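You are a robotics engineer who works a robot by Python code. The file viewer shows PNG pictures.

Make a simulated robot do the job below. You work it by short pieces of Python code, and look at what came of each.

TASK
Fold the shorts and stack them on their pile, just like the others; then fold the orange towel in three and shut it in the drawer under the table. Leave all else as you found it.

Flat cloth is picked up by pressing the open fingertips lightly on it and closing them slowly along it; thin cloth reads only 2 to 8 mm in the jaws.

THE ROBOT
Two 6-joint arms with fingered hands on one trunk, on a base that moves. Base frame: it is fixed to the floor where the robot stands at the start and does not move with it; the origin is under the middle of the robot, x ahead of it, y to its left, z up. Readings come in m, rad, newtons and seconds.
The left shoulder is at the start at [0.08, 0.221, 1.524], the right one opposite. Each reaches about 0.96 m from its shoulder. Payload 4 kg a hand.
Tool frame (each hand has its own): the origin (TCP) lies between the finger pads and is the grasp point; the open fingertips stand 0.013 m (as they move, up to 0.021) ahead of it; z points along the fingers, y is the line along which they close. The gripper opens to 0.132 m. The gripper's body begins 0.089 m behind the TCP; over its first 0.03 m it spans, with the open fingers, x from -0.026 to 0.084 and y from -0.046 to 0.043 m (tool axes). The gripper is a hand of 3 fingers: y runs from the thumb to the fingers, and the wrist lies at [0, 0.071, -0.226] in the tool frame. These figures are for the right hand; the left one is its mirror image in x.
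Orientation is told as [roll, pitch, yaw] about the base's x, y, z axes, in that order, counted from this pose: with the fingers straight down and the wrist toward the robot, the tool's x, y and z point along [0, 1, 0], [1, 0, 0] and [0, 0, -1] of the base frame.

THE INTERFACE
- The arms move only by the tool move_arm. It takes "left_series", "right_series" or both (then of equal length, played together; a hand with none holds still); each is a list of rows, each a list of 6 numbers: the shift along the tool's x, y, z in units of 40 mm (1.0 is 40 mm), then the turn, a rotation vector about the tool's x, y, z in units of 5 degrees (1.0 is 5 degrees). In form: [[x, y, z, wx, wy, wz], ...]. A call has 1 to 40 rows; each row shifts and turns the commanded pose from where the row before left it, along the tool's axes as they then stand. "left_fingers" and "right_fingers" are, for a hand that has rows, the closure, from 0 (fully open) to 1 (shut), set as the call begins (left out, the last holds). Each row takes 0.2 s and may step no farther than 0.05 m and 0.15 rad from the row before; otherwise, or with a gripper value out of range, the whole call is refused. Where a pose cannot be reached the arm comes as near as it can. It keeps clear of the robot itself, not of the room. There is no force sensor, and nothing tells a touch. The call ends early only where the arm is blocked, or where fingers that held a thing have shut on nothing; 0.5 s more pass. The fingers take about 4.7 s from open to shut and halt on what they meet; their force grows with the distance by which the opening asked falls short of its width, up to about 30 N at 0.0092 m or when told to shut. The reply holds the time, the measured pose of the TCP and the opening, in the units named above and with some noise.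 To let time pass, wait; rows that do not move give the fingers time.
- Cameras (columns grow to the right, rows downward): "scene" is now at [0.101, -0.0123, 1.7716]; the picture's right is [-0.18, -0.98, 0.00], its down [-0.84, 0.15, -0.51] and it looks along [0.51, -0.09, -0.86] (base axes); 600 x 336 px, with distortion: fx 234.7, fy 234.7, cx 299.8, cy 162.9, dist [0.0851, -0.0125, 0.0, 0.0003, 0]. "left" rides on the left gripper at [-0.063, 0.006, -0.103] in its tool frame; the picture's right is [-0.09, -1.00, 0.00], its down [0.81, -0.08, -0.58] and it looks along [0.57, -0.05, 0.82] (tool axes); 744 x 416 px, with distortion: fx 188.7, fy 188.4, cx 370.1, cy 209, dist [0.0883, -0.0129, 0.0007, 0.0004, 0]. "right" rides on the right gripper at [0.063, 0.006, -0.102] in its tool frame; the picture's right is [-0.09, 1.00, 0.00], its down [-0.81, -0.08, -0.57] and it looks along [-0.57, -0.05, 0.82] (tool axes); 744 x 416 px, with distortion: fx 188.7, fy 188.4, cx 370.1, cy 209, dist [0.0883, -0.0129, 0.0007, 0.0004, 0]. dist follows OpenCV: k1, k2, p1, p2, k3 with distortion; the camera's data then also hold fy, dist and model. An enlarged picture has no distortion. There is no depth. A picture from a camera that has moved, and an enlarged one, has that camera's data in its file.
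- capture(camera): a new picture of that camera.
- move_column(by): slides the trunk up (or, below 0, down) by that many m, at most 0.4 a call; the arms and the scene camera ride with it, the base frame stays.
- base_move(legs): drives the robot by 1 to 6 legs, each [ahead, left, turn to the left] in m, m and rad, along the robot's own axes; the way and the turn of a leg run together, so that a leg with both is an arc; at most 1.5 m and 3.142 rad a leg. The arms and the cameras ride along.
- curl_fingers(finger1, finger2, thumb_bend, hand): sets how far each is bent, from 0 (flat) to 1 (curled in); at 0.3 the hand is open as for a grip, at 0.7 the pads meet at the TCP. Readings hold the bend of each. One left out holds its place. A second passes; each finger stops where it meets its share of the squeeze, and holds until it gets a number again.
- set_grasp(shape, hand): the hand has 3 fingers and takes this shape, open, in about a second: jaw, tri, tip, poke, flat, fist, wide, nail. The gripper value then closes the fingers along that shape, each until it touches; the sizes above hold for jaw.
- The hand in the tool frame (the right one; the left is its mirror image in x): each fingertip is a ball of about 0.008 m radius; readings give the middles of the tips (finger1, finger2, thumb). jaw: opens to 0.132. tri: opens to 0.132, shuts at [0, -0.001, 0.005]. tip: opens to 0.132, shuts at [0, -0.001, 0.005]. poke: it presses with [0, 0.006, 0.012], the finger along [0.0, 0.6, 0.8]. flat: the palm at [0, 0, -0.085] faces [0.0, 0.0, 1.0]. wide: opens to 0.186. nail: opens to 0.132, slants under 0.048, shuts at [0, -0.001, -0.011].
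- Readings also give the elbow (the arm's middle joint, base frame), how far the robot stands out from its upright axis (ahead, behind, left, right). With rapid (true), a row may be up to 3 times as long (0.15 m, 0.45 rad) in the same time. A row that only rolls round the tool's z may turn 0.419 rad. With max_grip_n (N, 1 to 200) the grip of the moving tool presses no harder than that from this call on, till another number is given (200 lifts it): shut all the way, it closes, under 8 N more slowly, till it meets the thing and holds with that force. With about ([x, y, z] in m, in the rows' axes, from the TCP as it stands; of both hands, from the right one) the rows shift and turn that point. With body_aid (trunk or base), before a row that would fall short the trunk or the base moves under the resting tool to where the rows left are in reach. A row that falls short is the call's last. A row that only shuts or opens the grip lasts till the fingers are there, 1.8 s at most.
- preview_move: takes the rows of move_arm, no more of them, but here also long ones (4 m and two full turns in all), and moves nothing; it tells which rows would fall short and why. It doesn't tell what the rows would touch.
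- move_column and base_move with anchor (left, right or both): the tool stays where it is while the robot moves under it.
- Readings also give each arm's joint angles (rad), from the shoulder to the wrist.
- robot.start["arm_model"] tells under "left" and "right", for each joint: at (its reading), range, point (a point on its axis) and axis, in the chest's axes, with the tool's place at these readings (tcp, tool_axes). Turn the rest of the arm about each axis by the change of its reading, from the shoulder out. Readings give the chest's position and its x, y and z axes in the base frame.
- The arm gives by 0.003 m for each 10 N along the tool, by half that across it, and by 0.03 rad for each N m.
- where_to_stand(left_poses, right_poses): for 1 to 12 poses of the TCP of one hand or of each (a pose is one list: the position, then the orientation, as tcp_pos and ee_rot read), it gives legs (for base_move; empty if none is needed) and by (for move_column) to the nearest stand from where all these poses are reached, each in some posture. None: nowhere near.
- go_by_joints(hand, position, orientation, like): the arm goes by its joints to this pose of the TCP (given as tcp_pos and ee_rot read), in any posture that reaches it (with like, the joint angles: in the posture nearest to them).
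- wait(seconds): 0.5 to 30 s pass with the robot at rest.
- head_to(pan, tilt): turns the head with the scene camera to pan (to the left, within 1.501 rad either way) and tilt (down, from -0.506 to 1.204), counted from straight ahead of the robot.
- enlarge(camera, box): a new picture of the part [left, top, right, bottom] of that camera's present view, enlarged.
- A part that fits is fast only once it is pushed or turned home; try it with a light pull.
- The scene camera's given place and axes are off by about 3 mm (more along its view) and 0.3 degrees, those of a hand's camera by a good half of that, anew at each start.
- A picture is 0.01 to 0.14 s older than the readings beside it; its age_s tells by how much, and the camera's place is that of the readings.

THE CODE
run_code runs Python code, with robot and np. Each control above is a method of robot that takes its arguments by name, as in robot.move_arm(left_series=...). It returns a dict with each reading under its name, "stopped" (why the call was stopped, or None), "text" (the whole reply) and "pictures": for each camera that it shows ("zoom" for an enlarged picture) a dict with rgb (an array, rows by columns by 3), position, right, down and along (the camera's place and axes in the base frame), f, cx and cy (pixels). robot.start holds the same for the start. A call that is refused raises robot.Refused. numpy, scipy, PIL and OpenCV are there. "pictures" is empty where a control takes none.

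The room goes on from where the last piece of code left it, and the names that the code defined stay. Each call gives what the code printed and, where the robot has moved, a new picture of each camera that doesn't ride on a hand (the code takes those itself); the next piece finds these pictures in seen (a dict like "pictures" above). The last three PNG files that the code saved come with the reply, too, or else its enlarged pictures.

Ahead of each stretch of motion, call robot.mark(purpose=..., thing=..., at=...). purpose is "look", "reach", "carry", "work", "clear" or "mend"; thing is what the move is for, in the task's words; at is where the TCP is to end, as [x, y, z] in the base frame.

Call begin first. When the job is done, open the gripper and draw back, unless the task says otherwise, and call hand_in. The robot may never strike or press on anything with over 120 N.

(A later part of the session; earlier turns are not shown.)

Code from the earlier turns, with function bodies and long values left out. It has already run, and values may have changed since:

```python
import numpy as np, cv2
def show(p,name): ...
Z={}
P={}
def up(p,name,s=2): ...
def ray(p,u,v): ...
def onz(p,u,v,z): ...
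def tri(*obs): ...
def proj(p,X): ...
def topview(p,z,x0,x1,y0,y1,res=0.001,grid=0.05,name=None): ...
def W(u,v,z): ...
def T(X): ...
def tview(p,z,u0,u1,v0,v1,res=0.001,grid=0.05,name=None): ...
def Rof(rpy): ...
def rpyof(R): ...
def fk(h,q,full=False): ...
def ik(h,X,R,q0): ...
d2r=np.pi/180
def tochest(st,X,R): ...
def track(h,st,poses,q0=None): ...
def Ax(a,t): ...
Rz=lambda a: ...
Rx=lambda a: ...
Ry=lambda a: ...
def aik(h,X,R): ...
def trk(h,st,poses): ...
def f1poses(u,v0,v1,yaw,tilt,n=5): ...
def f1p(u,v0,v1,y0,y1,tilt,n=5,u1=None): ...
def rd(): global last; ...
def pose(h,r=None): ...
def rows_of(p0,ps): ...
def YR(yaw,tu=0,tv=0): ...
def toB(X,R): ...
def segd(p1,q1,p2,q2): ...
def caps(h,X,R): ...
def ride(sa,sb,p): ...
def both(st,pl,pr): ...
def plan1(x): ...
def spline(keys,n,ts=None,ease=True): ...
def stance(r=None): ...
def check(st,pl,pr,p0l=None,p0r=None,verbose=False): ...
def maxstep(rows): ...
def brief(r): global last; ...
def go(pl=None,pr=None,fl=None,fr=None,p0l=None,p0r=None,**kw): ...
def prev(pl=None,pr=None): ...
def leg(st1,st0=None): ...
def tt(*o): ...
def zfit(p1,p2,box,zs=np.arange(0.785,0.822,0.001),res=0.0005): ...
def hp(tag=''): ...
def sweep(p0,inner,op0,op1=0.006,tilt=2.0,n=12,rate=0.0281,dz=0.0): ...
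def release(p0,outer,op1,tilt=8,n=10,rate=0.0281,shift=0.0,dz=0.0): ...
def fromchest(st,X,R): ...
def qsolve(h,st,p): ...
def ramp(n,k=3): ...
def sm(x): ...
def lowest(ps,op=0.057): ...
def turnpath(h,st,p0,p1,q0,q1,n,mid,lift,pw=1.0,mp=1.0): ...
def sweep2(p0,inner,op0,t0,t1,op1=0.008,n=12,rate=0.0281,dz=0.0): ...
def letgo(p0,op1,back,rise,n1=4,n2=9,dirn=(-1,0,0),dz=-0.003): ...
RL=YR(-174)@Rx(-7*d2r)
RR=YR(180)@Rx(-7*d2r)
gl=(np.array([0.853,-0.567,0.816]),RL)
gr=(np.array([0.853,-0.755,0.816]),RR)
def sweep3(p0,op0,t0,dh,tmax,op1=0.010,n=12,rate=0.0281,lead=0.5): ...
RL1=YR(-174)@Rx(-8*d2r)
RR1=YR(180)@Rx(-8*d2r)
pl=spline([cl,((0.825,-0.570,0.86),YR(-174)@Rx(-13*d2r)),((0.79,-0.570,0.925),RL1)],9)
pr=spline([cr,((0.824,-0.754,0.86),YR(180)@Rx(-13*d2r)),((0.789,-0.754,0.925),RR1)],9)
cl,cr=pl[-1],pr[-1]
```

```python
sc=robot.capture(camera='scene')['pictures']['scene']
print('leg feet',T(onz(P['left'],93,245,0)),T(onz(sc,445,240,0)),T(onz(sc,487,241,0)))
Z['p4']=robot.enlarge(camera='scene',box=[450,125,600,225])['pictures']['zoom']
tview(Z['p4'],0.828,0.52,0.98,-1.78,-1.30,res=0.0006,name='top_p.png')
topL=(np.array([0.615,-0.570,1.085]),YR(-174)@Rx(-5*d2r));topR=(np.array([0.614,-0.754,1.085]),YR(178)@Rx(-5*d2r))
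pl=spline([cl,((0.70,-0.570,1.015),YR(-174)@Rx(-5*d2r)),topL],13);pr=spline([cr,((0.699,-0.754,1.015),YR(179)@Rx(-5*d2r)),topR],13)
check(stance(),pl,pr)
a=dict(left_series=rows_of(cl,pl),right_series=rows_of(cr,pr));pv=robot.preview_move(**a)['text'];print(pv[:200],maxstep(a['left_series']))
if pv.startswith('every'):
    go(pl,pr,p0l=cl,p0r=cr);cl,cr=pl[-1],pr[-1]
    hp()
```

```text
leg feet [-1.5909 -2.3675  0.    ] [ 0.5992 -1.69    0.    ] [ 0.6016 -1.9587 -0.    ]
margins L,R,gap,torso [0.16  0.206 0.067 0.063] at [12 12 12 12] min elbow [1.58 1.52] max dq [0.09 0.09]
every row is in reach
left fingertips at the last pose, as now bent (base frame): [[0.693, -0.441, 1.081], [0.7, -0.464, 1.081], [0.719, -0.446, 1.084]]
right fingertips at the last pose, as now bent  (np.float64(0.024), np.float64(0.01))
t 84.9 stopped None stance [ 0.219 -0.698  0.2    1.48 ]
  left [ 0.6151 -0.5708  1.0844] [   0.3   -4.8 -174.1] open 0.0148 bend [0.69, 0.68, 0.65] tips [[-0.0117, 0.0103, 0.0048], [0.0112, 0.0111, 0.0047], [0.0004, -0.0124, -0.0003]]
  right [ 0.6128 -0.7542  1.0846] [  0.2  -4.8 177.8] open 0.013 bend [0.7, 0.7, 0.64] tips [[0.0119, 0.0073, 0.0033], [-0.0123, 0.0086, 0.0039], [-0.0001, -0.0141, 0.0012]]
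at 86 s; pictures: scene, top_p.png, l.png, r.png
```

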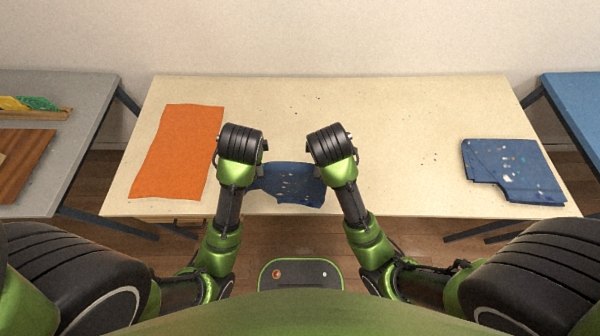

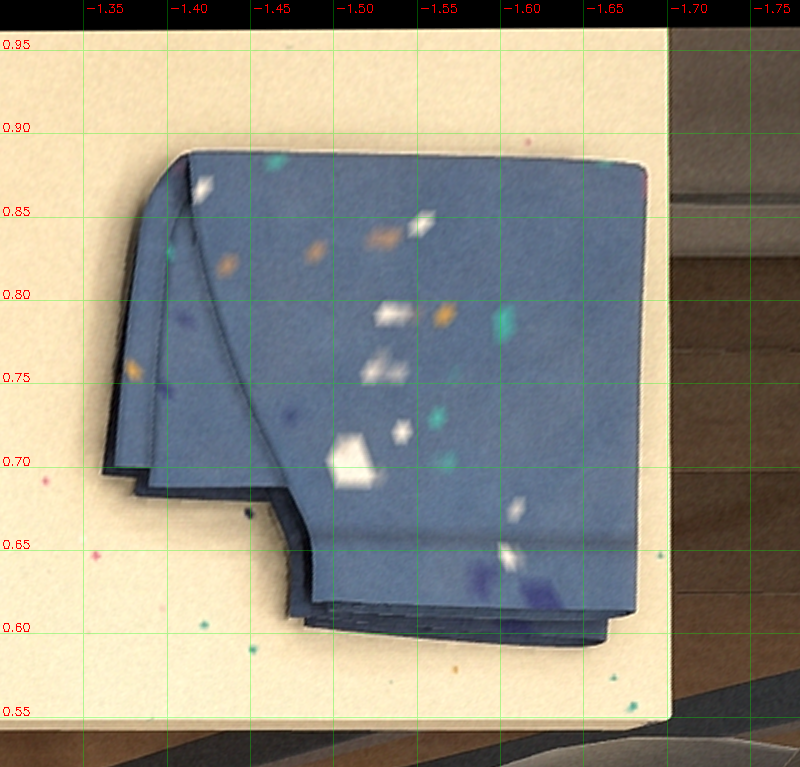

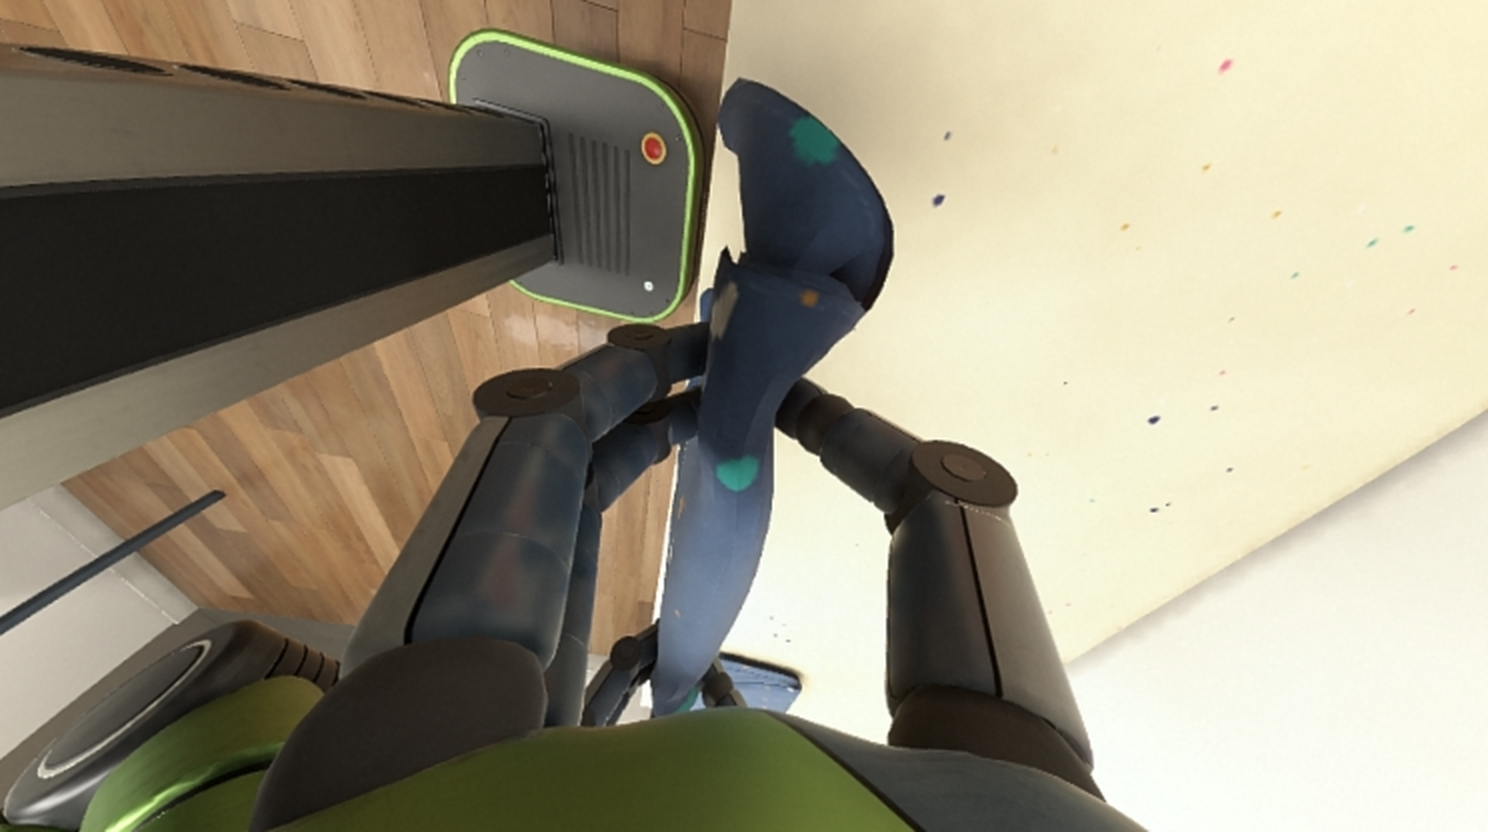

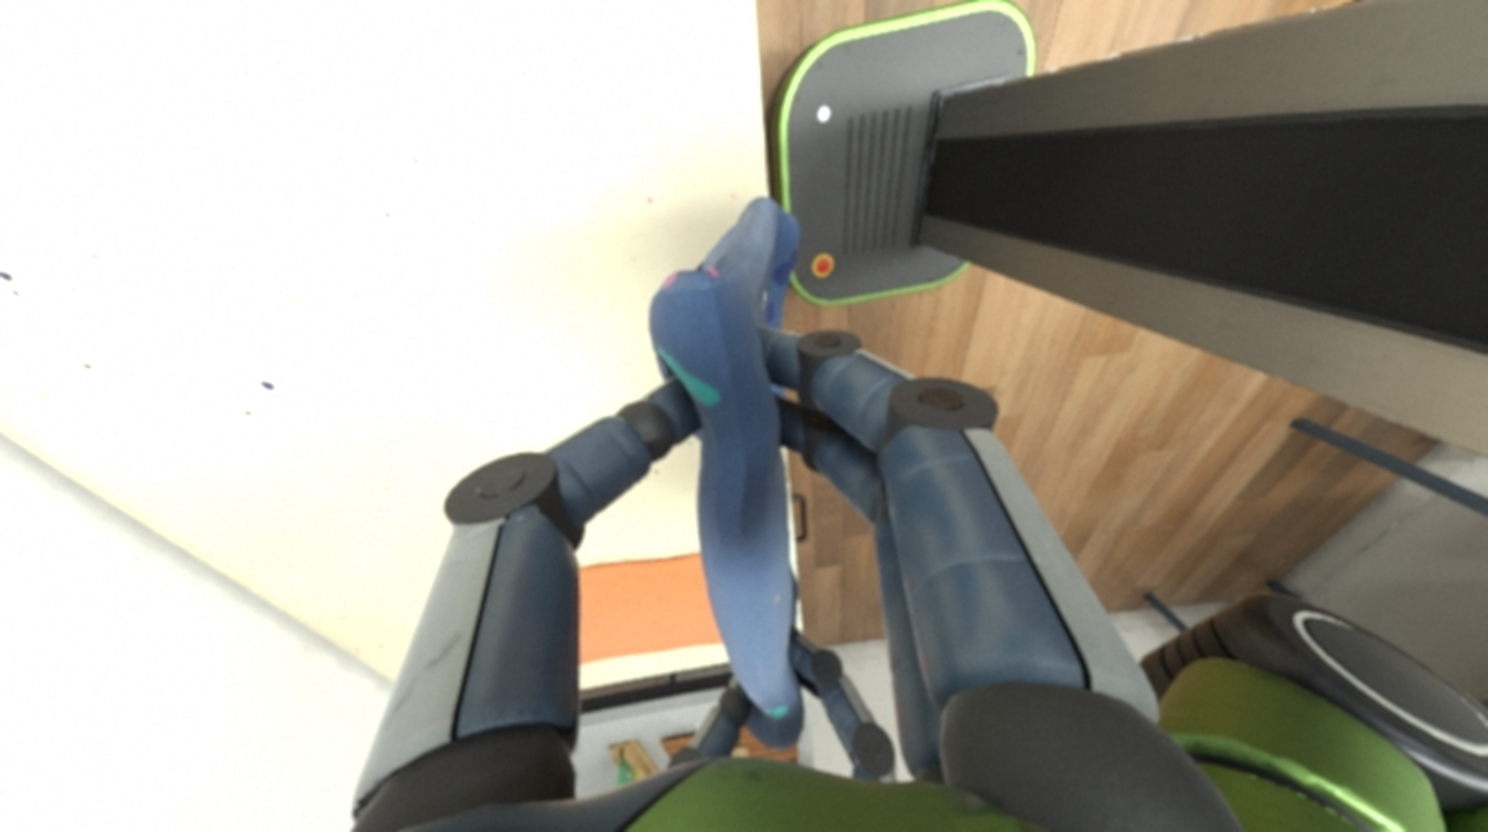

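```python
sa=stance();brief(robot.base_move(legs=[leg((0.245,sa[1]-0.884,0,sa[3]))]))
hp();Z['s']=robot.enlarge(camera='scene',box=[200,110,400,240])['pictures']['zoom'];up(Z['s'],'s.png')
```

```text
t 93.0 stopped None stance [ 0.244 -1.593 -0.12   1.48 ]
  left [ 0.6404 -1.4667  1.0844] [   0.2   -4.8 -174.4] open 0.0148 bend [0.69, 0.68, 0.65] tips [[-0.0117, 0.0103, 0.0048], [0.0112, 0.0111, 0.0047], [0.0004, -0.0124, -0.0003]]
  right [ 0.6374 -1.6503  1.0847] [  0.1  -4.9 177.7] open 0.013 bend [0.7, 0.7, 0.64] tips [[0.0119, 0.0073, 0.0033], [-0.0123, 0.0086, 0.0039], [-0.0001, -0.0141, 0.0012]]
at 95 s; pictures: scene, l.png, r.png, s.png
```

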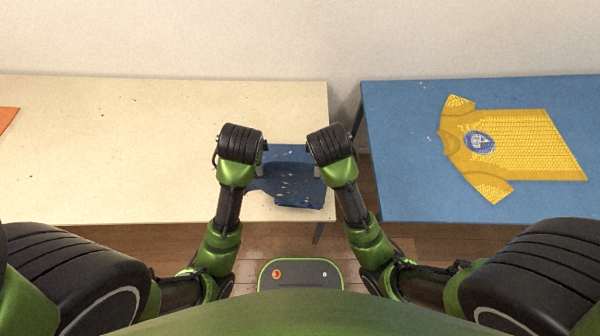

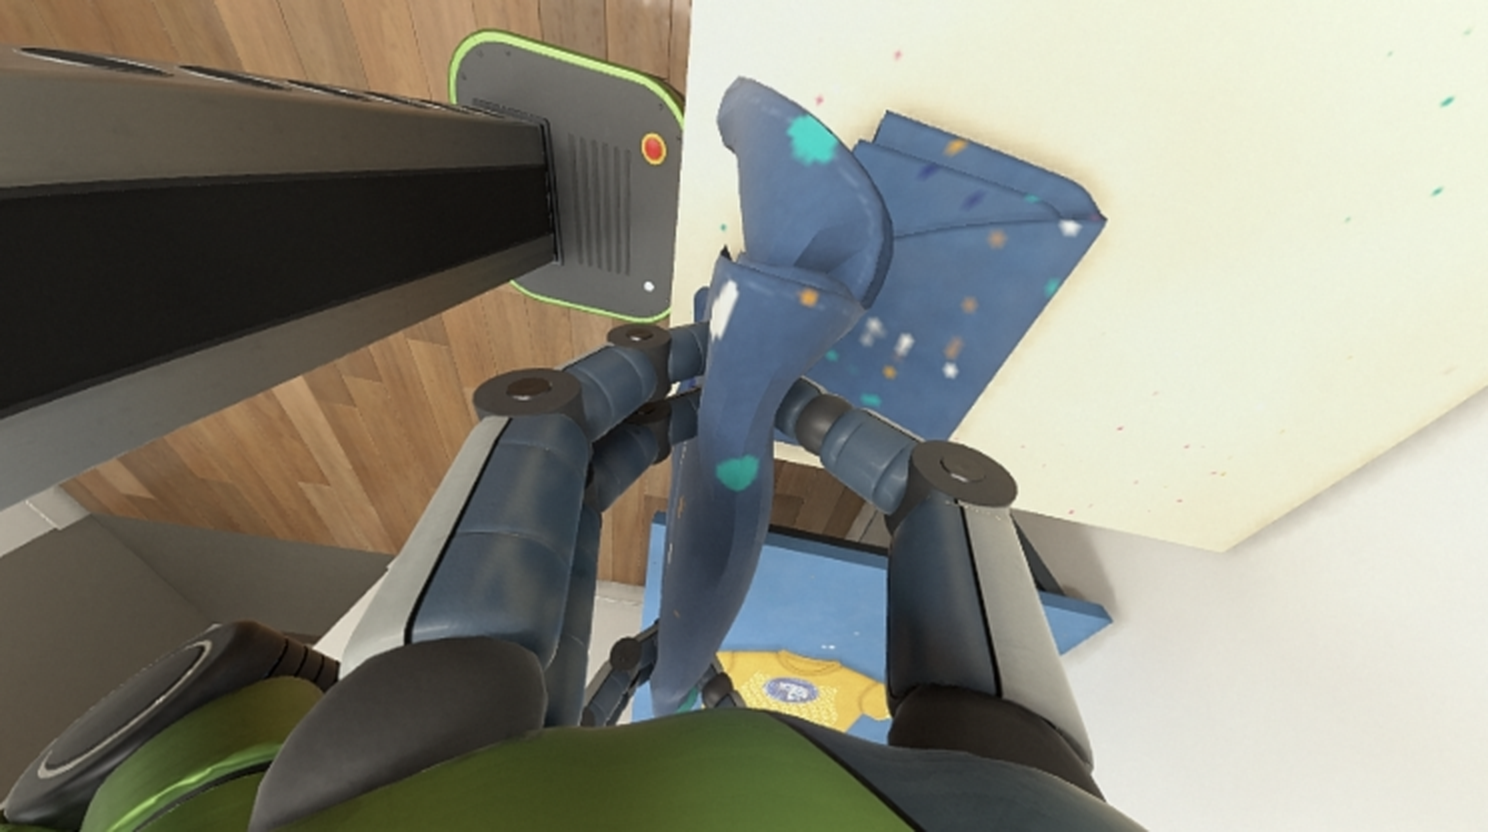

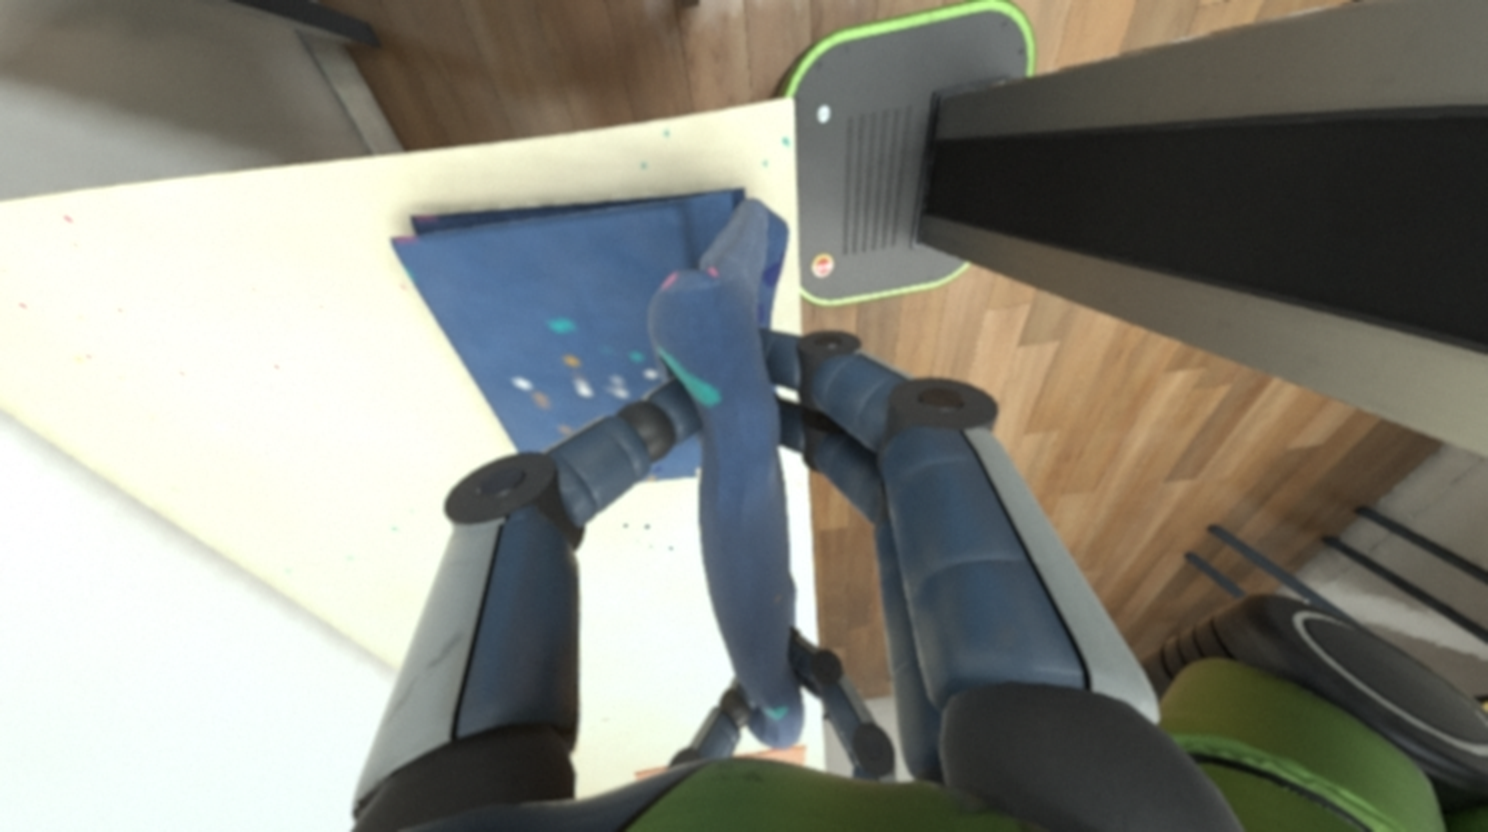

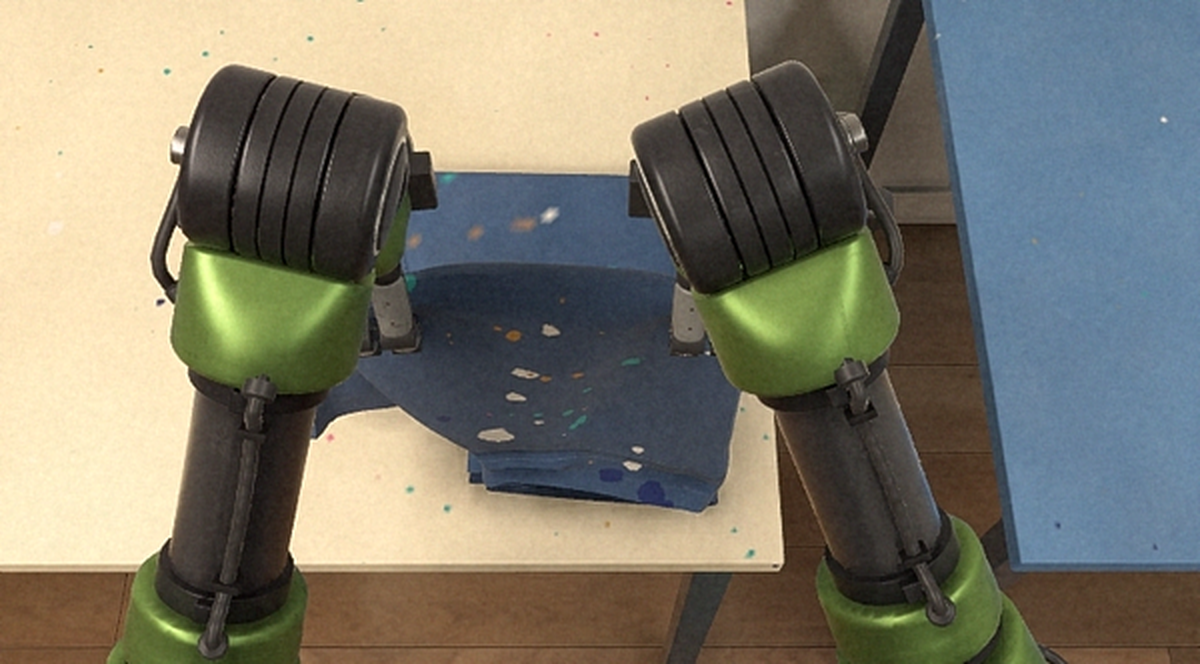

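```python
for n,p,q in [('white far',(950,370),(521,383)),('orange',(890,372),(572,360)),('teal mid',(871,400),(561,325)),('white mid',(905,344),(583,386))]:
    print(n,tt((P['left'],p[0]/2,p[1]/2),(P['right'],q[0]/2,q[1]/2)))
print('pile corners',T(onz(P['left'],553,110,0.824)),T(onz(P['right'],196,120,0.824)),T(onz(P['right'],366,96,0.824)),'lower',T(onz(P['right'],206,108,0.808)),T(onz(P['right'],372,95,0.808)))
print('hem',T(onz(P['left'],444,56,0.814)),T(onz(P['left'],430,70,0.816)))
print('hanging waist',tt((P['right'],393,115),(Z['s'],349,256)))
print('hanging hem corner',tt((P['left'],370,39),(Z['s'],156,219)))
```

```text
white far (array([ 0.8491, -1.5475,  0.8292]), [0.002, 0.002])
orange (array([ 0.7949, -1.5625,  0.8272]), [0.0007, 0.0007])
teal mid (array([ 0.79  , -1.5983,  0.8278]), [0.0011, 0.0011])
white mid (array([ 0.7964, -1.5317,  0.8254]), [0.0005, 0.0005])
pile corners [ 0.8922 -1.4094  0.824 ] [ 0.8874 -1.68    0.824 ] [ 0.6169 -1.6811  0.824 ] lower [ 0.8733 -1.6932  0.808 ] [ 0.6057 -1.6797  0.808 ]
hem [ 0.7099 -1.373   0.814 ] [ 0.6962 -1.391   0.816 ]
hanging waist (array([ 0.5792, -1.6595,  0.8661]), [0.0054, 0.0054])
hanging hem corner (array([ 0.613 , -1.3871,  0.9183]), [0.0051, 0.0051])
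at 95 s; pictures: none, as the robot has not moved
```

```python
cl,cr=pose('left'),pose('right')
def key(u,z,t,vl=-1.455,vr=-1.639): return ((u,vl,z),YR(-174)@Rx(-t*d2r)),((u-0.0015,vr,z),YR(178)@Rx(-t*d2r))
K=[key(0.668,1.043,8),key(0.703,0.993,12),key(0.77,0.938,18),key(0.822,0.885,23),key(0.847,0.853,26)]
pl=spline([cl]+[k[0] for k in K],24);pr=spline([cr]+[k[1] for k in K],24)
check(stance(),pl,pr);prev(pl,pr)
go(pl,pr);cl,cr=pl[-1],pr[-1]
hp();Z['s']=robot.enlarge(camera='scene',box=[200,110,400,240])['pictures']['zoom'];up(Z['s'],'s.png')
```

```text
margins L,R,gap,torso [0.124 0.217 0.067 0.063] at [23  0  0  0] min elbow [0.79 0.6 ] max dq [0.12 0.14]
L step (np.float64(0.015), np.float64(0.018))
R step (np.float64(0.015), np.float64(0.018))
['every row is in reach', 'left fingertips at the last pose, as now bent (base frame): [[1.081, -1.269, 0.854], [1.088, -1.292, 0.854], [1.107, -1.274, 0.848]]']
t 100.3 stopped None stance [ 0.245 -1.592 -0.114  1.481]
  left [ 0.8472 -1.4556  0.8545] [   0.3  -25.8 -174.3] open 0.0153 bend [0.68, 0.68, 0.65] tips [[-0.0117, 0.0103, 0.0048], [0.0112, 0.0111, 0.0047], [-0.0005, -0.0119, -0.0005]]
  right [ 0.8466 -1.637   0.8562] [ -0.2 -26.  178.1] open 0.013 bend [0.7, 0.7, 0.64] tips [[0.0117, 0.008, 0.0047], [-0.0123, 0.0086, 0.0039], [0.0001, -0.0127, 0.001]]
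at 100 s; pictures: scene, l.png, r.png, s.png
```

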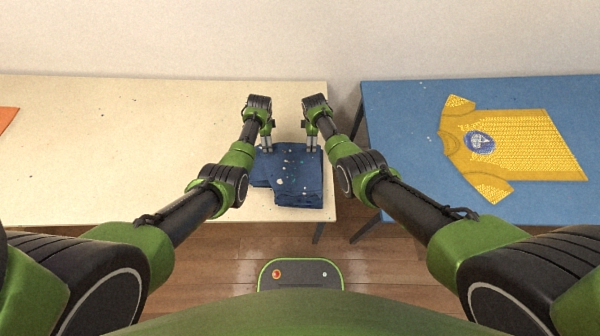

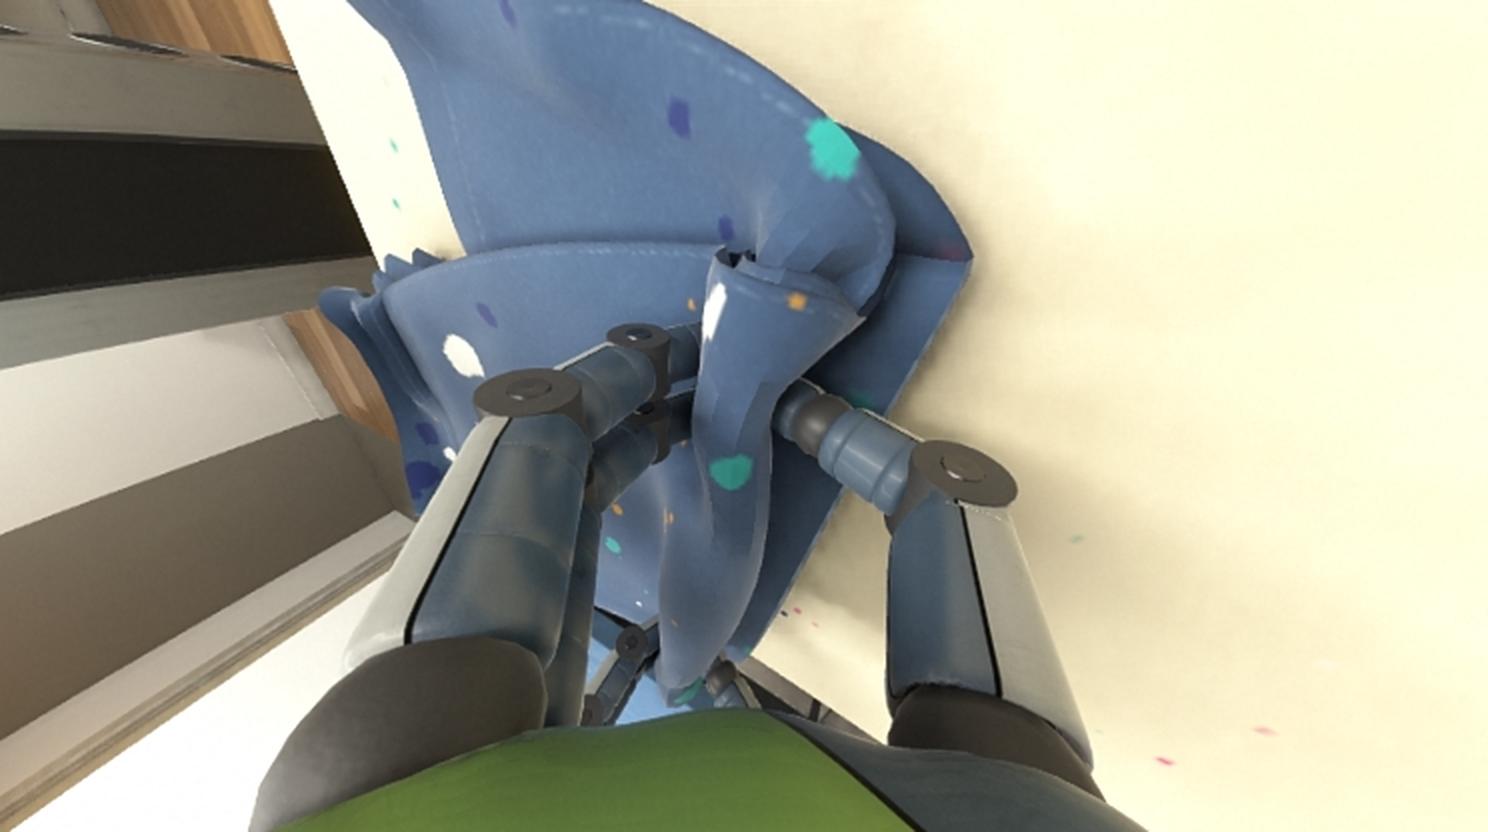

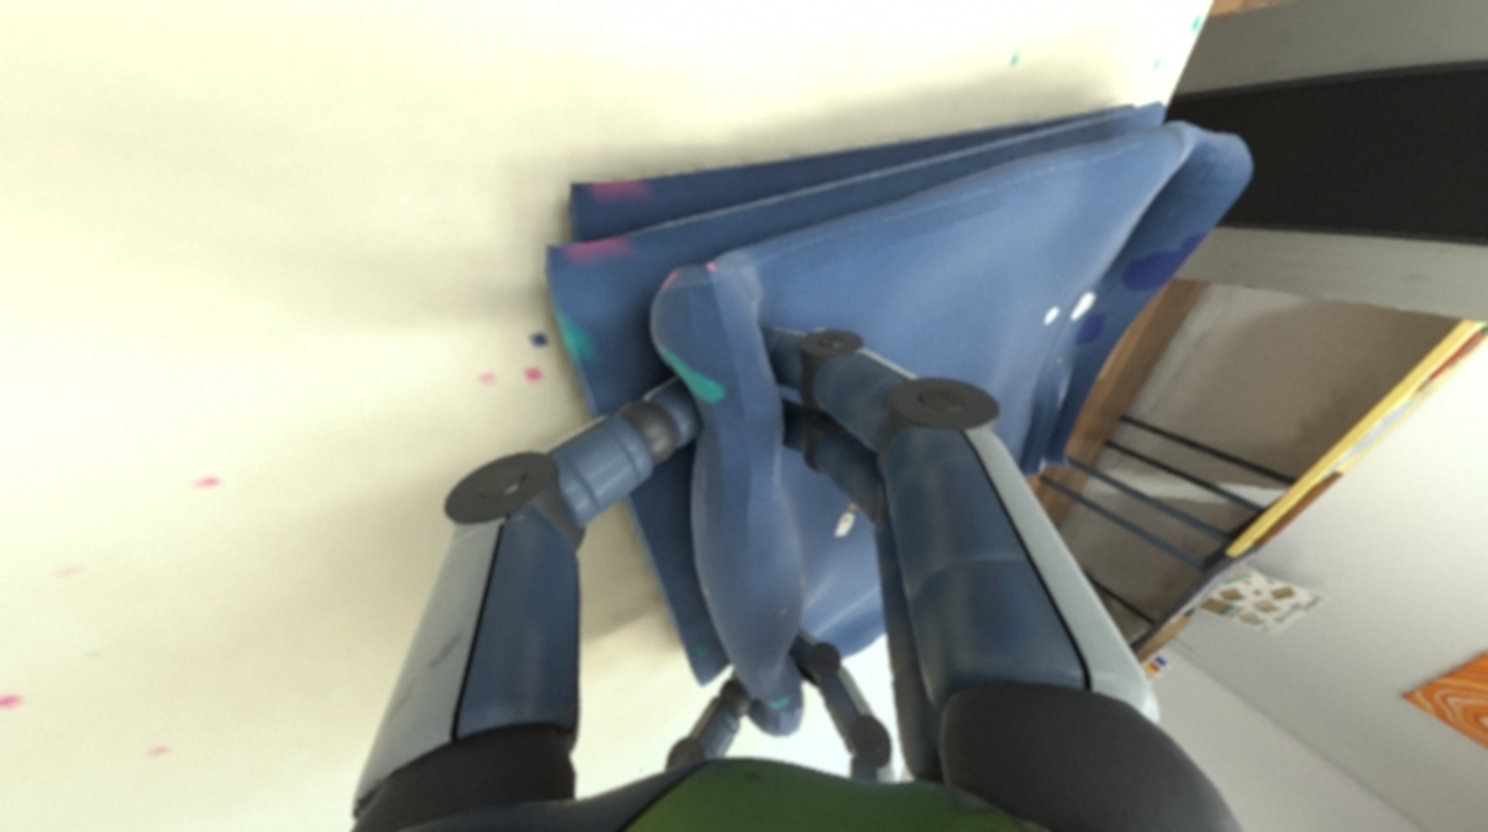

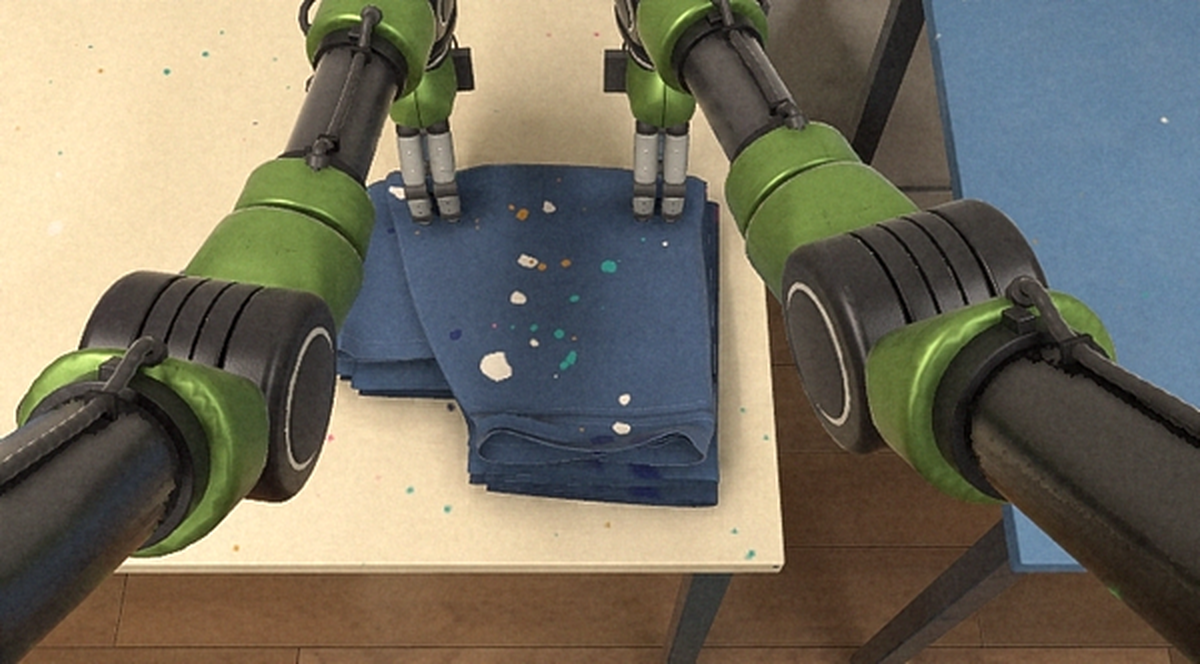

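```python
def release2(p0,op0,op1,dt,n=9,rate=0.0281,dz=0.0,du=0.0):
    X,R=p0;Po=X+R@[0,op0/2+0.006,0.005];out=[]
    for i in range(1,n+1):
        h=min(op0+rate*0.2*i,op1)/2+0.008;Ri=R@Rx(dt*d2r*min(1,i/(n-1)))
        out.append((Po-Ri@[0,h,0.005]+[du*i/n,0,dz*i/n],Ri))
    return out
pl=release2(cl,0.010,0.057,24,dz=0.003);pr=release2(cr,0.010,0.057,24,dz=0.004)
check(stance(),pl,pr);print(lowest(pl,0.03).round(3),pl[-1][0])
robot.mark(purpose='clear',thing='shorts',at=[float(a) for a in W(*pl[-1][0])])
go(pl,pr,0.56,0.56,p0l=cl,p0r=cr);cl,cr=pl[-1],pr[-1]
hp();Z['s']=robot.enlarge(camera='scene',box=[200,110,400,240])['pictures']['zoom'];up(Z['s'],'s.png')
```

```text
margins L,R,gap,torso [0.135 0.239 0.069 0.138] at [0 0 7 7] min elbow [0.86 0.7 ] max dq [0.07 0.09]
[0.83  0.832 0.833 0.835 0.837 0.84  0.843 0.846 0.846] [ 0.8714 -1.4524  0.8601]
t 102.8 stopped None stance [ 0.246 -1.592 -0.12   1.48 ]
  left [ 0.8712 -1.4524  0.8602] [  -0.1   -2.1 -174.1] open 0.0587 bend [0.52, 0.52, 0.52] tips [[-0.0122, 0.0379, 0.0047], [0.0124, 0.0372, 0.0055], [-0.0003, -0.0374, 0.0032]]
  right [ 0.8704 -1.6391  0.861 ] [  0.   -2.1 178. ] open 0.0589 bend [0.52, 0.52, 0.52] tips [[0.0124, 0.037, 0.0054], [-0.0117, 0.0374, 0.0041], [0.0, -0.039, 0.0042]]
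at 103 s; pictures: scene, l.png, r.png, s.png
```

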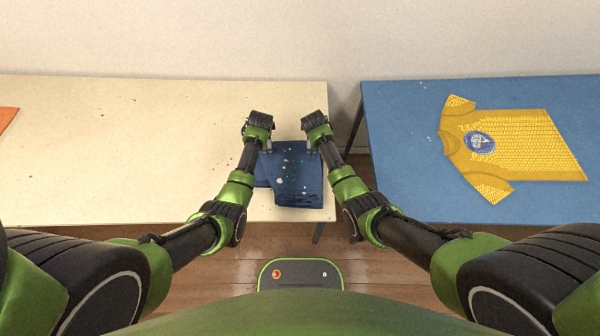

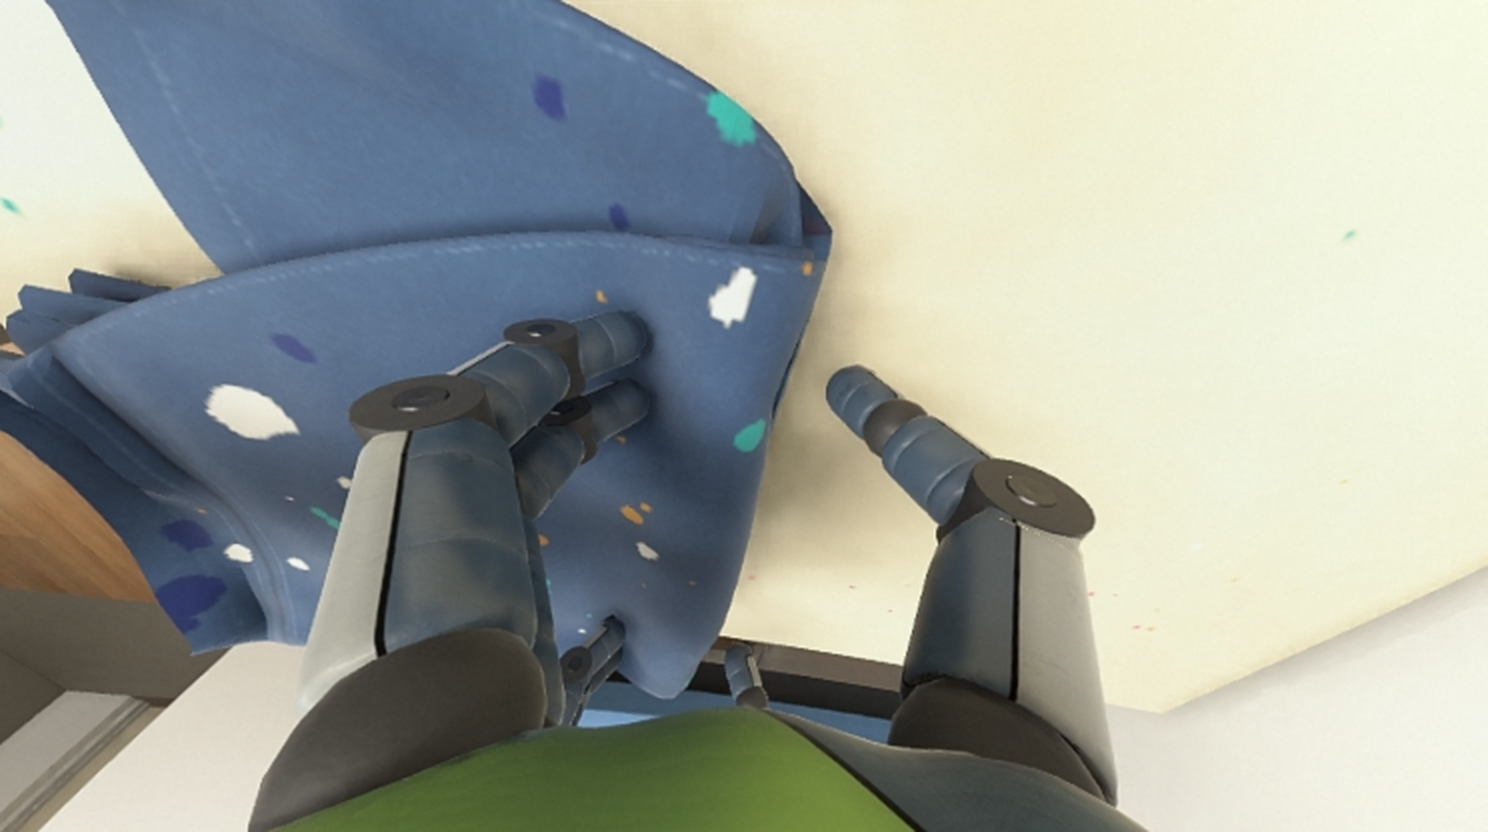

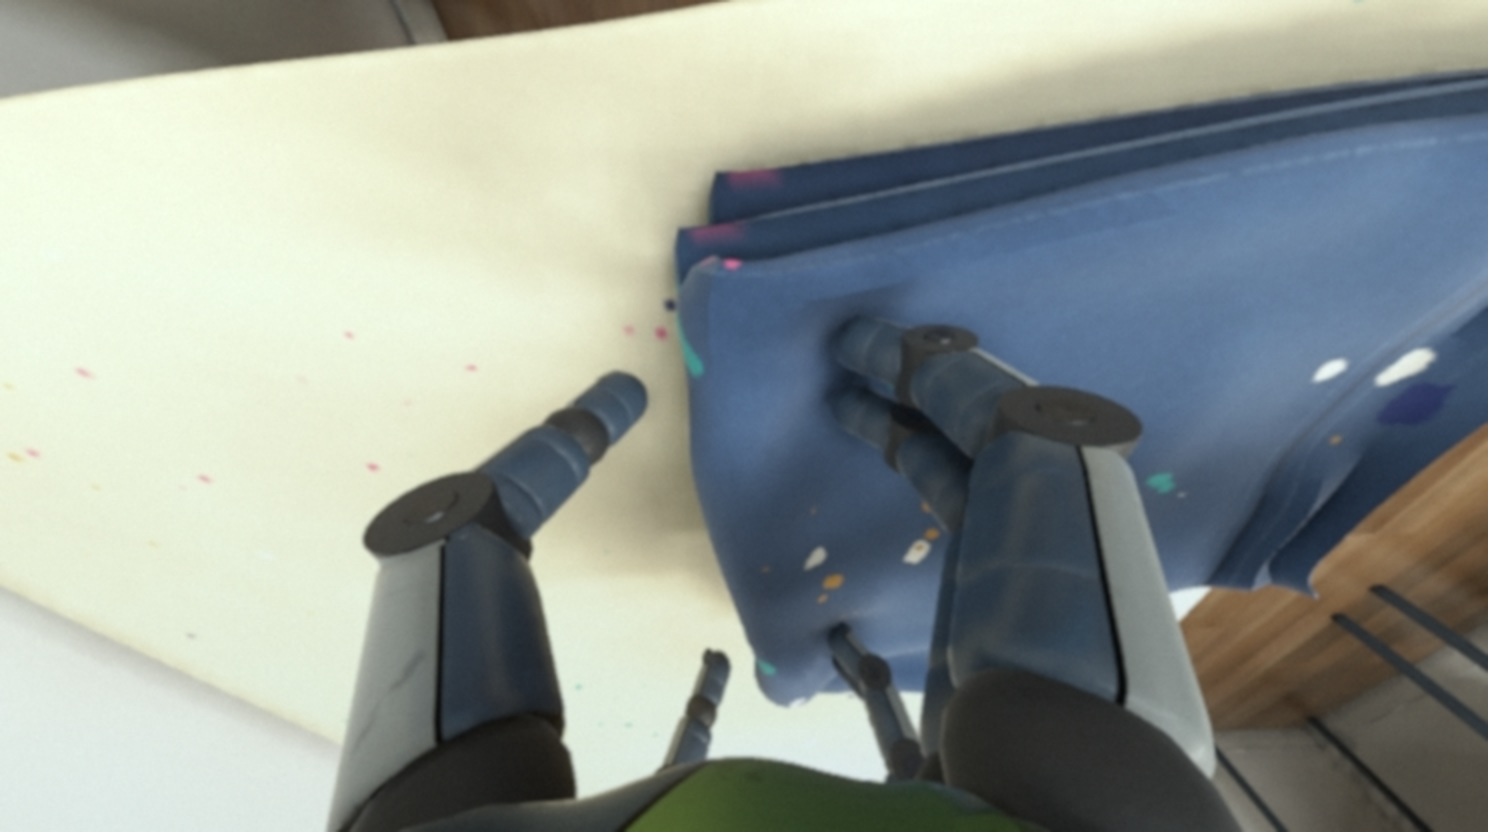

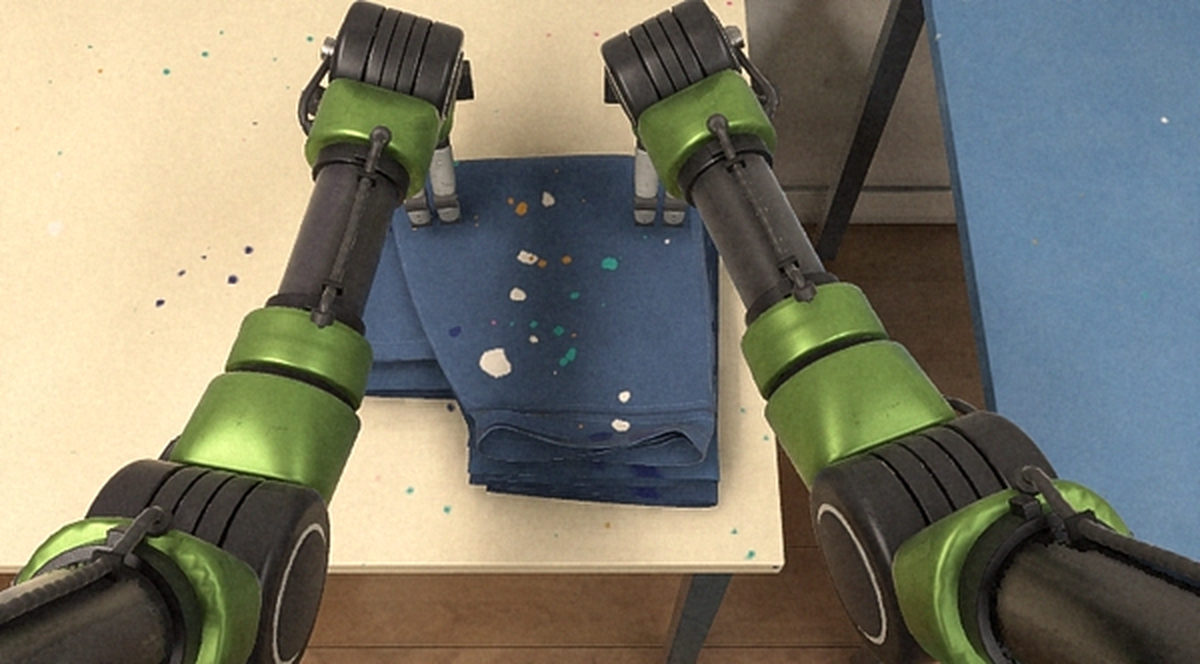

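```python
for n,p,q in [('teal fold',(750,436),(768,668)),('orange',(632,514),(832,581)),('white far',(646,550),(816,558)),('white near',(298,563),(1331,370)),('white band',(238,552),(1405,367)),('purple band',(190,597),(1415,403)),('teal mid',(548,583),(1161,483))]:
    print(n,tt((P['left'],p[0]/2,p[1]/2),(P['right'],q[0]/2,q[1]/2)))
print('white near L/s',tt((P['left'],149,281.5),(Z['s'],312,198.5)),'band',tt((P['left'],119,276),(Z['s'],310.5,213)),'big',tt((P['left'],126,206),(Z['s'],247.5,181.5)))
Z['w']=robot.enlarge(camera='scene',box=[250,170,350,226])['pictures']['zoom'];up(Z['w'],'w.png')
```

```text
teal fold (array([ 0.8777, -1.4637,  0.8664]), [0.0002, 0.0002])
orange (array([ 0.8398, -1.5224,  0.8562]), [0.0001, 0.0001])
white far (array([ 0.8472, -1.5435,  0.8573]), [0.0, 0.0])
white near (array([ 0.6765, -1.6083,  0.8448]), [0.0015, 0.0015])
white band (array([ 0.6524, -1.6052,  0.8439]), [0.0013, 0.0013])
purple band (array([ 0.6623, -1.6018,  0.8627]), [0.004, 0.004])
teal mid (array([ 0.778 , -1.603 ,  0.8666]), [0.0278, 0.0278])
white near L/s (array([ 0.6748, -1.6117,  0.8419]), [0.0003, 0.0003]) band (array([ 0.6508, -1.6087,  0.8413]), [0.0009, 0.0009]) big (array([ 0.702 , -1.51  ,  0.8444]), [0.001, 0.001])
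at 103 s; pictures: w.png
```

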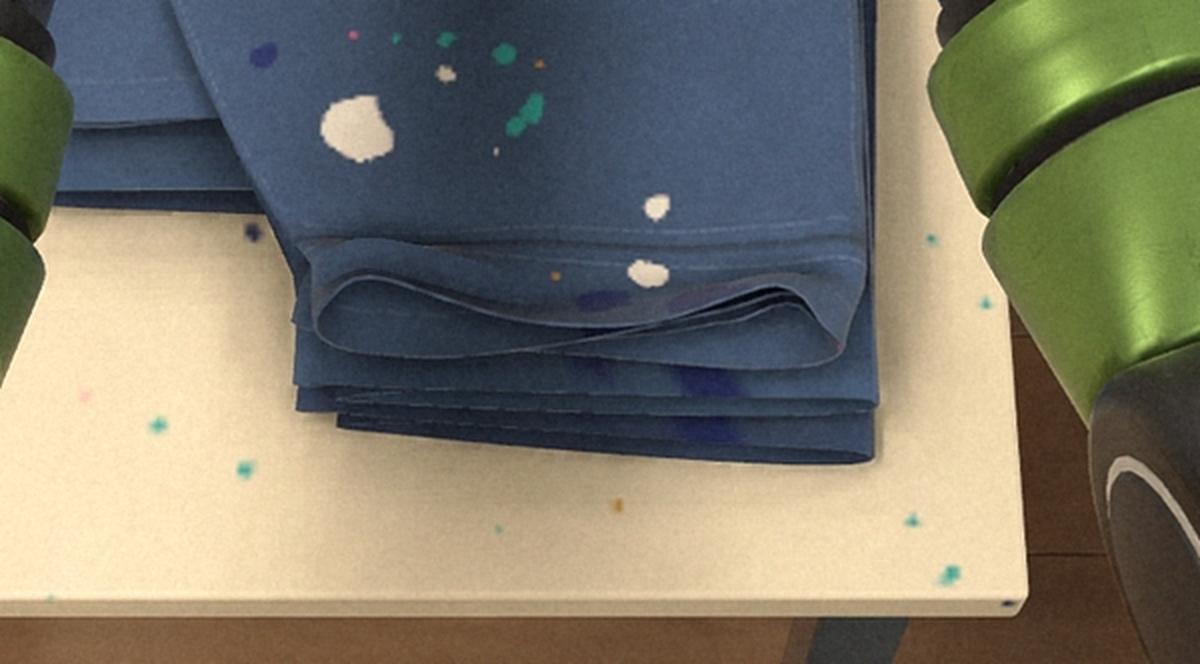

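```python
for q in [(370,240),(370,275),(560,325),(790,275),(800,367),(420,357)]: print(q,T(onz(Z['w'],q[0]/2,q[1]/2,0.875)),T(onz(Z['w'],q[0]/2,q[1]/2,0.85)))
Rs=YR(180)@Rx(-5*d2r)
sl=(np.array([0.692,-1.522,0.8485]),Rs);sr=(np.array([0.692,-1.654,0.8485]),YR(176)@Rx(-5*d2r))
pl=spline([cl,(cl[0]+[-0.004,0,0.035],cl[1]),((0.77,-1.50,0.90),Rs),((0.70,-1.522,0.878),Rs),sl],17,ts=[0,0.2,0.55,0.82,1]);pr=spline([cr,(cr[0]+[-0.004,0,0.035],cr[1]),((0.77,-1.65,0.90),sr[1]),((0.70,-1.654,0.878),sr[1]),sr],17,ts=[0,0.2,0.55,0.82,1])
check(stance(),pl,pr);print(lowest(pl,0.03).round(3))
a=dict(left_series=rows_of(cl,pl),right_series=rows_of(cr,pr));pv=robot.preview_move(**a)['text'];print(pv[:200],maxstep(a['left_series']))
if pv.startswith('every'):
    robot.mark(purpose='reach',thing='shorts',at=[float(a) for a in W(*sl[0])])
    go(pl,pr,0.9,0.9,p0l=cl,p0r=cr);cl,cr=pl[-1],pr[-1]
    hp()
```

```text
(370, 240) [ 0.6515 -1.5195  0.875 ] [ 0.6607 -1.5173  0.85  ]
(370, 275) [ 0.6397 -1.5199  0.875 ] [ 0.6486 -1.5178  0.85  ]
(560, 325) [ 0.6231 -1.5805  0.875 ] [ 0.6314 -1.5802  0.85  ]
(790, 275) [ 0.6397 -1.6537  0.875 ] [ 0.6485 -1.6555  0.85  ]
(800, 367) [ 0.6093 -1.6559  0.875 ] [ 0.6173 -1.6578  0.85  ]
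(420, 357) [ 0.6126 -1.5366  0.875 ] [ 0.6207 -1.535   0.85  ]
margins L,R,gap,torso [0.176 0.316 0.018 0.061] at [ 5  3 13 15] min elbow [1.24 1.14] max dq [0.07 0.08]
[0.851 0.862 0.875 0.881 0.883 0.884 0.885 0.885 0.885 0.884 0.879 0.873
 0.865 0.857 0.846 0.838 0.834]
every row is in reach
left fingertips at the last pose, as now bent (base frame): [[0.916, -1.367, 0.847], [0.921, -1.39, 0.846], [0.993, -1.365, 0.842]]
right fingertips at the last pose, as now bent (np.float64(0.027), np.float64(0.027))
t 106.6 stopped None stance [ 0.243 -1.592 -0.12   1.481]
  left [ 0.6929 -1.5222  0.8515] [  0.1  -4.8 179.7] open 0.0127 bend [0.66, 0.66, 0.66] tips [[-0.0113, 0.0153, 0.0043], [0.0123, 0.0137, 0.0051], [0.0002, -0.0156, 0.0041]]
  right [ 0.693  -1.6529  0.8513] [  0.1  -4.9 175.8] open 0.0134 bend [0.66, 0.66, 0.66] tips [[0.012, 0.0141, 0.0046], [-0.012, 0.015, 0.0047], [-0.0006, -0.015, 0.0042]]
at 107 s; pictures: scene, l.png, r.png
```

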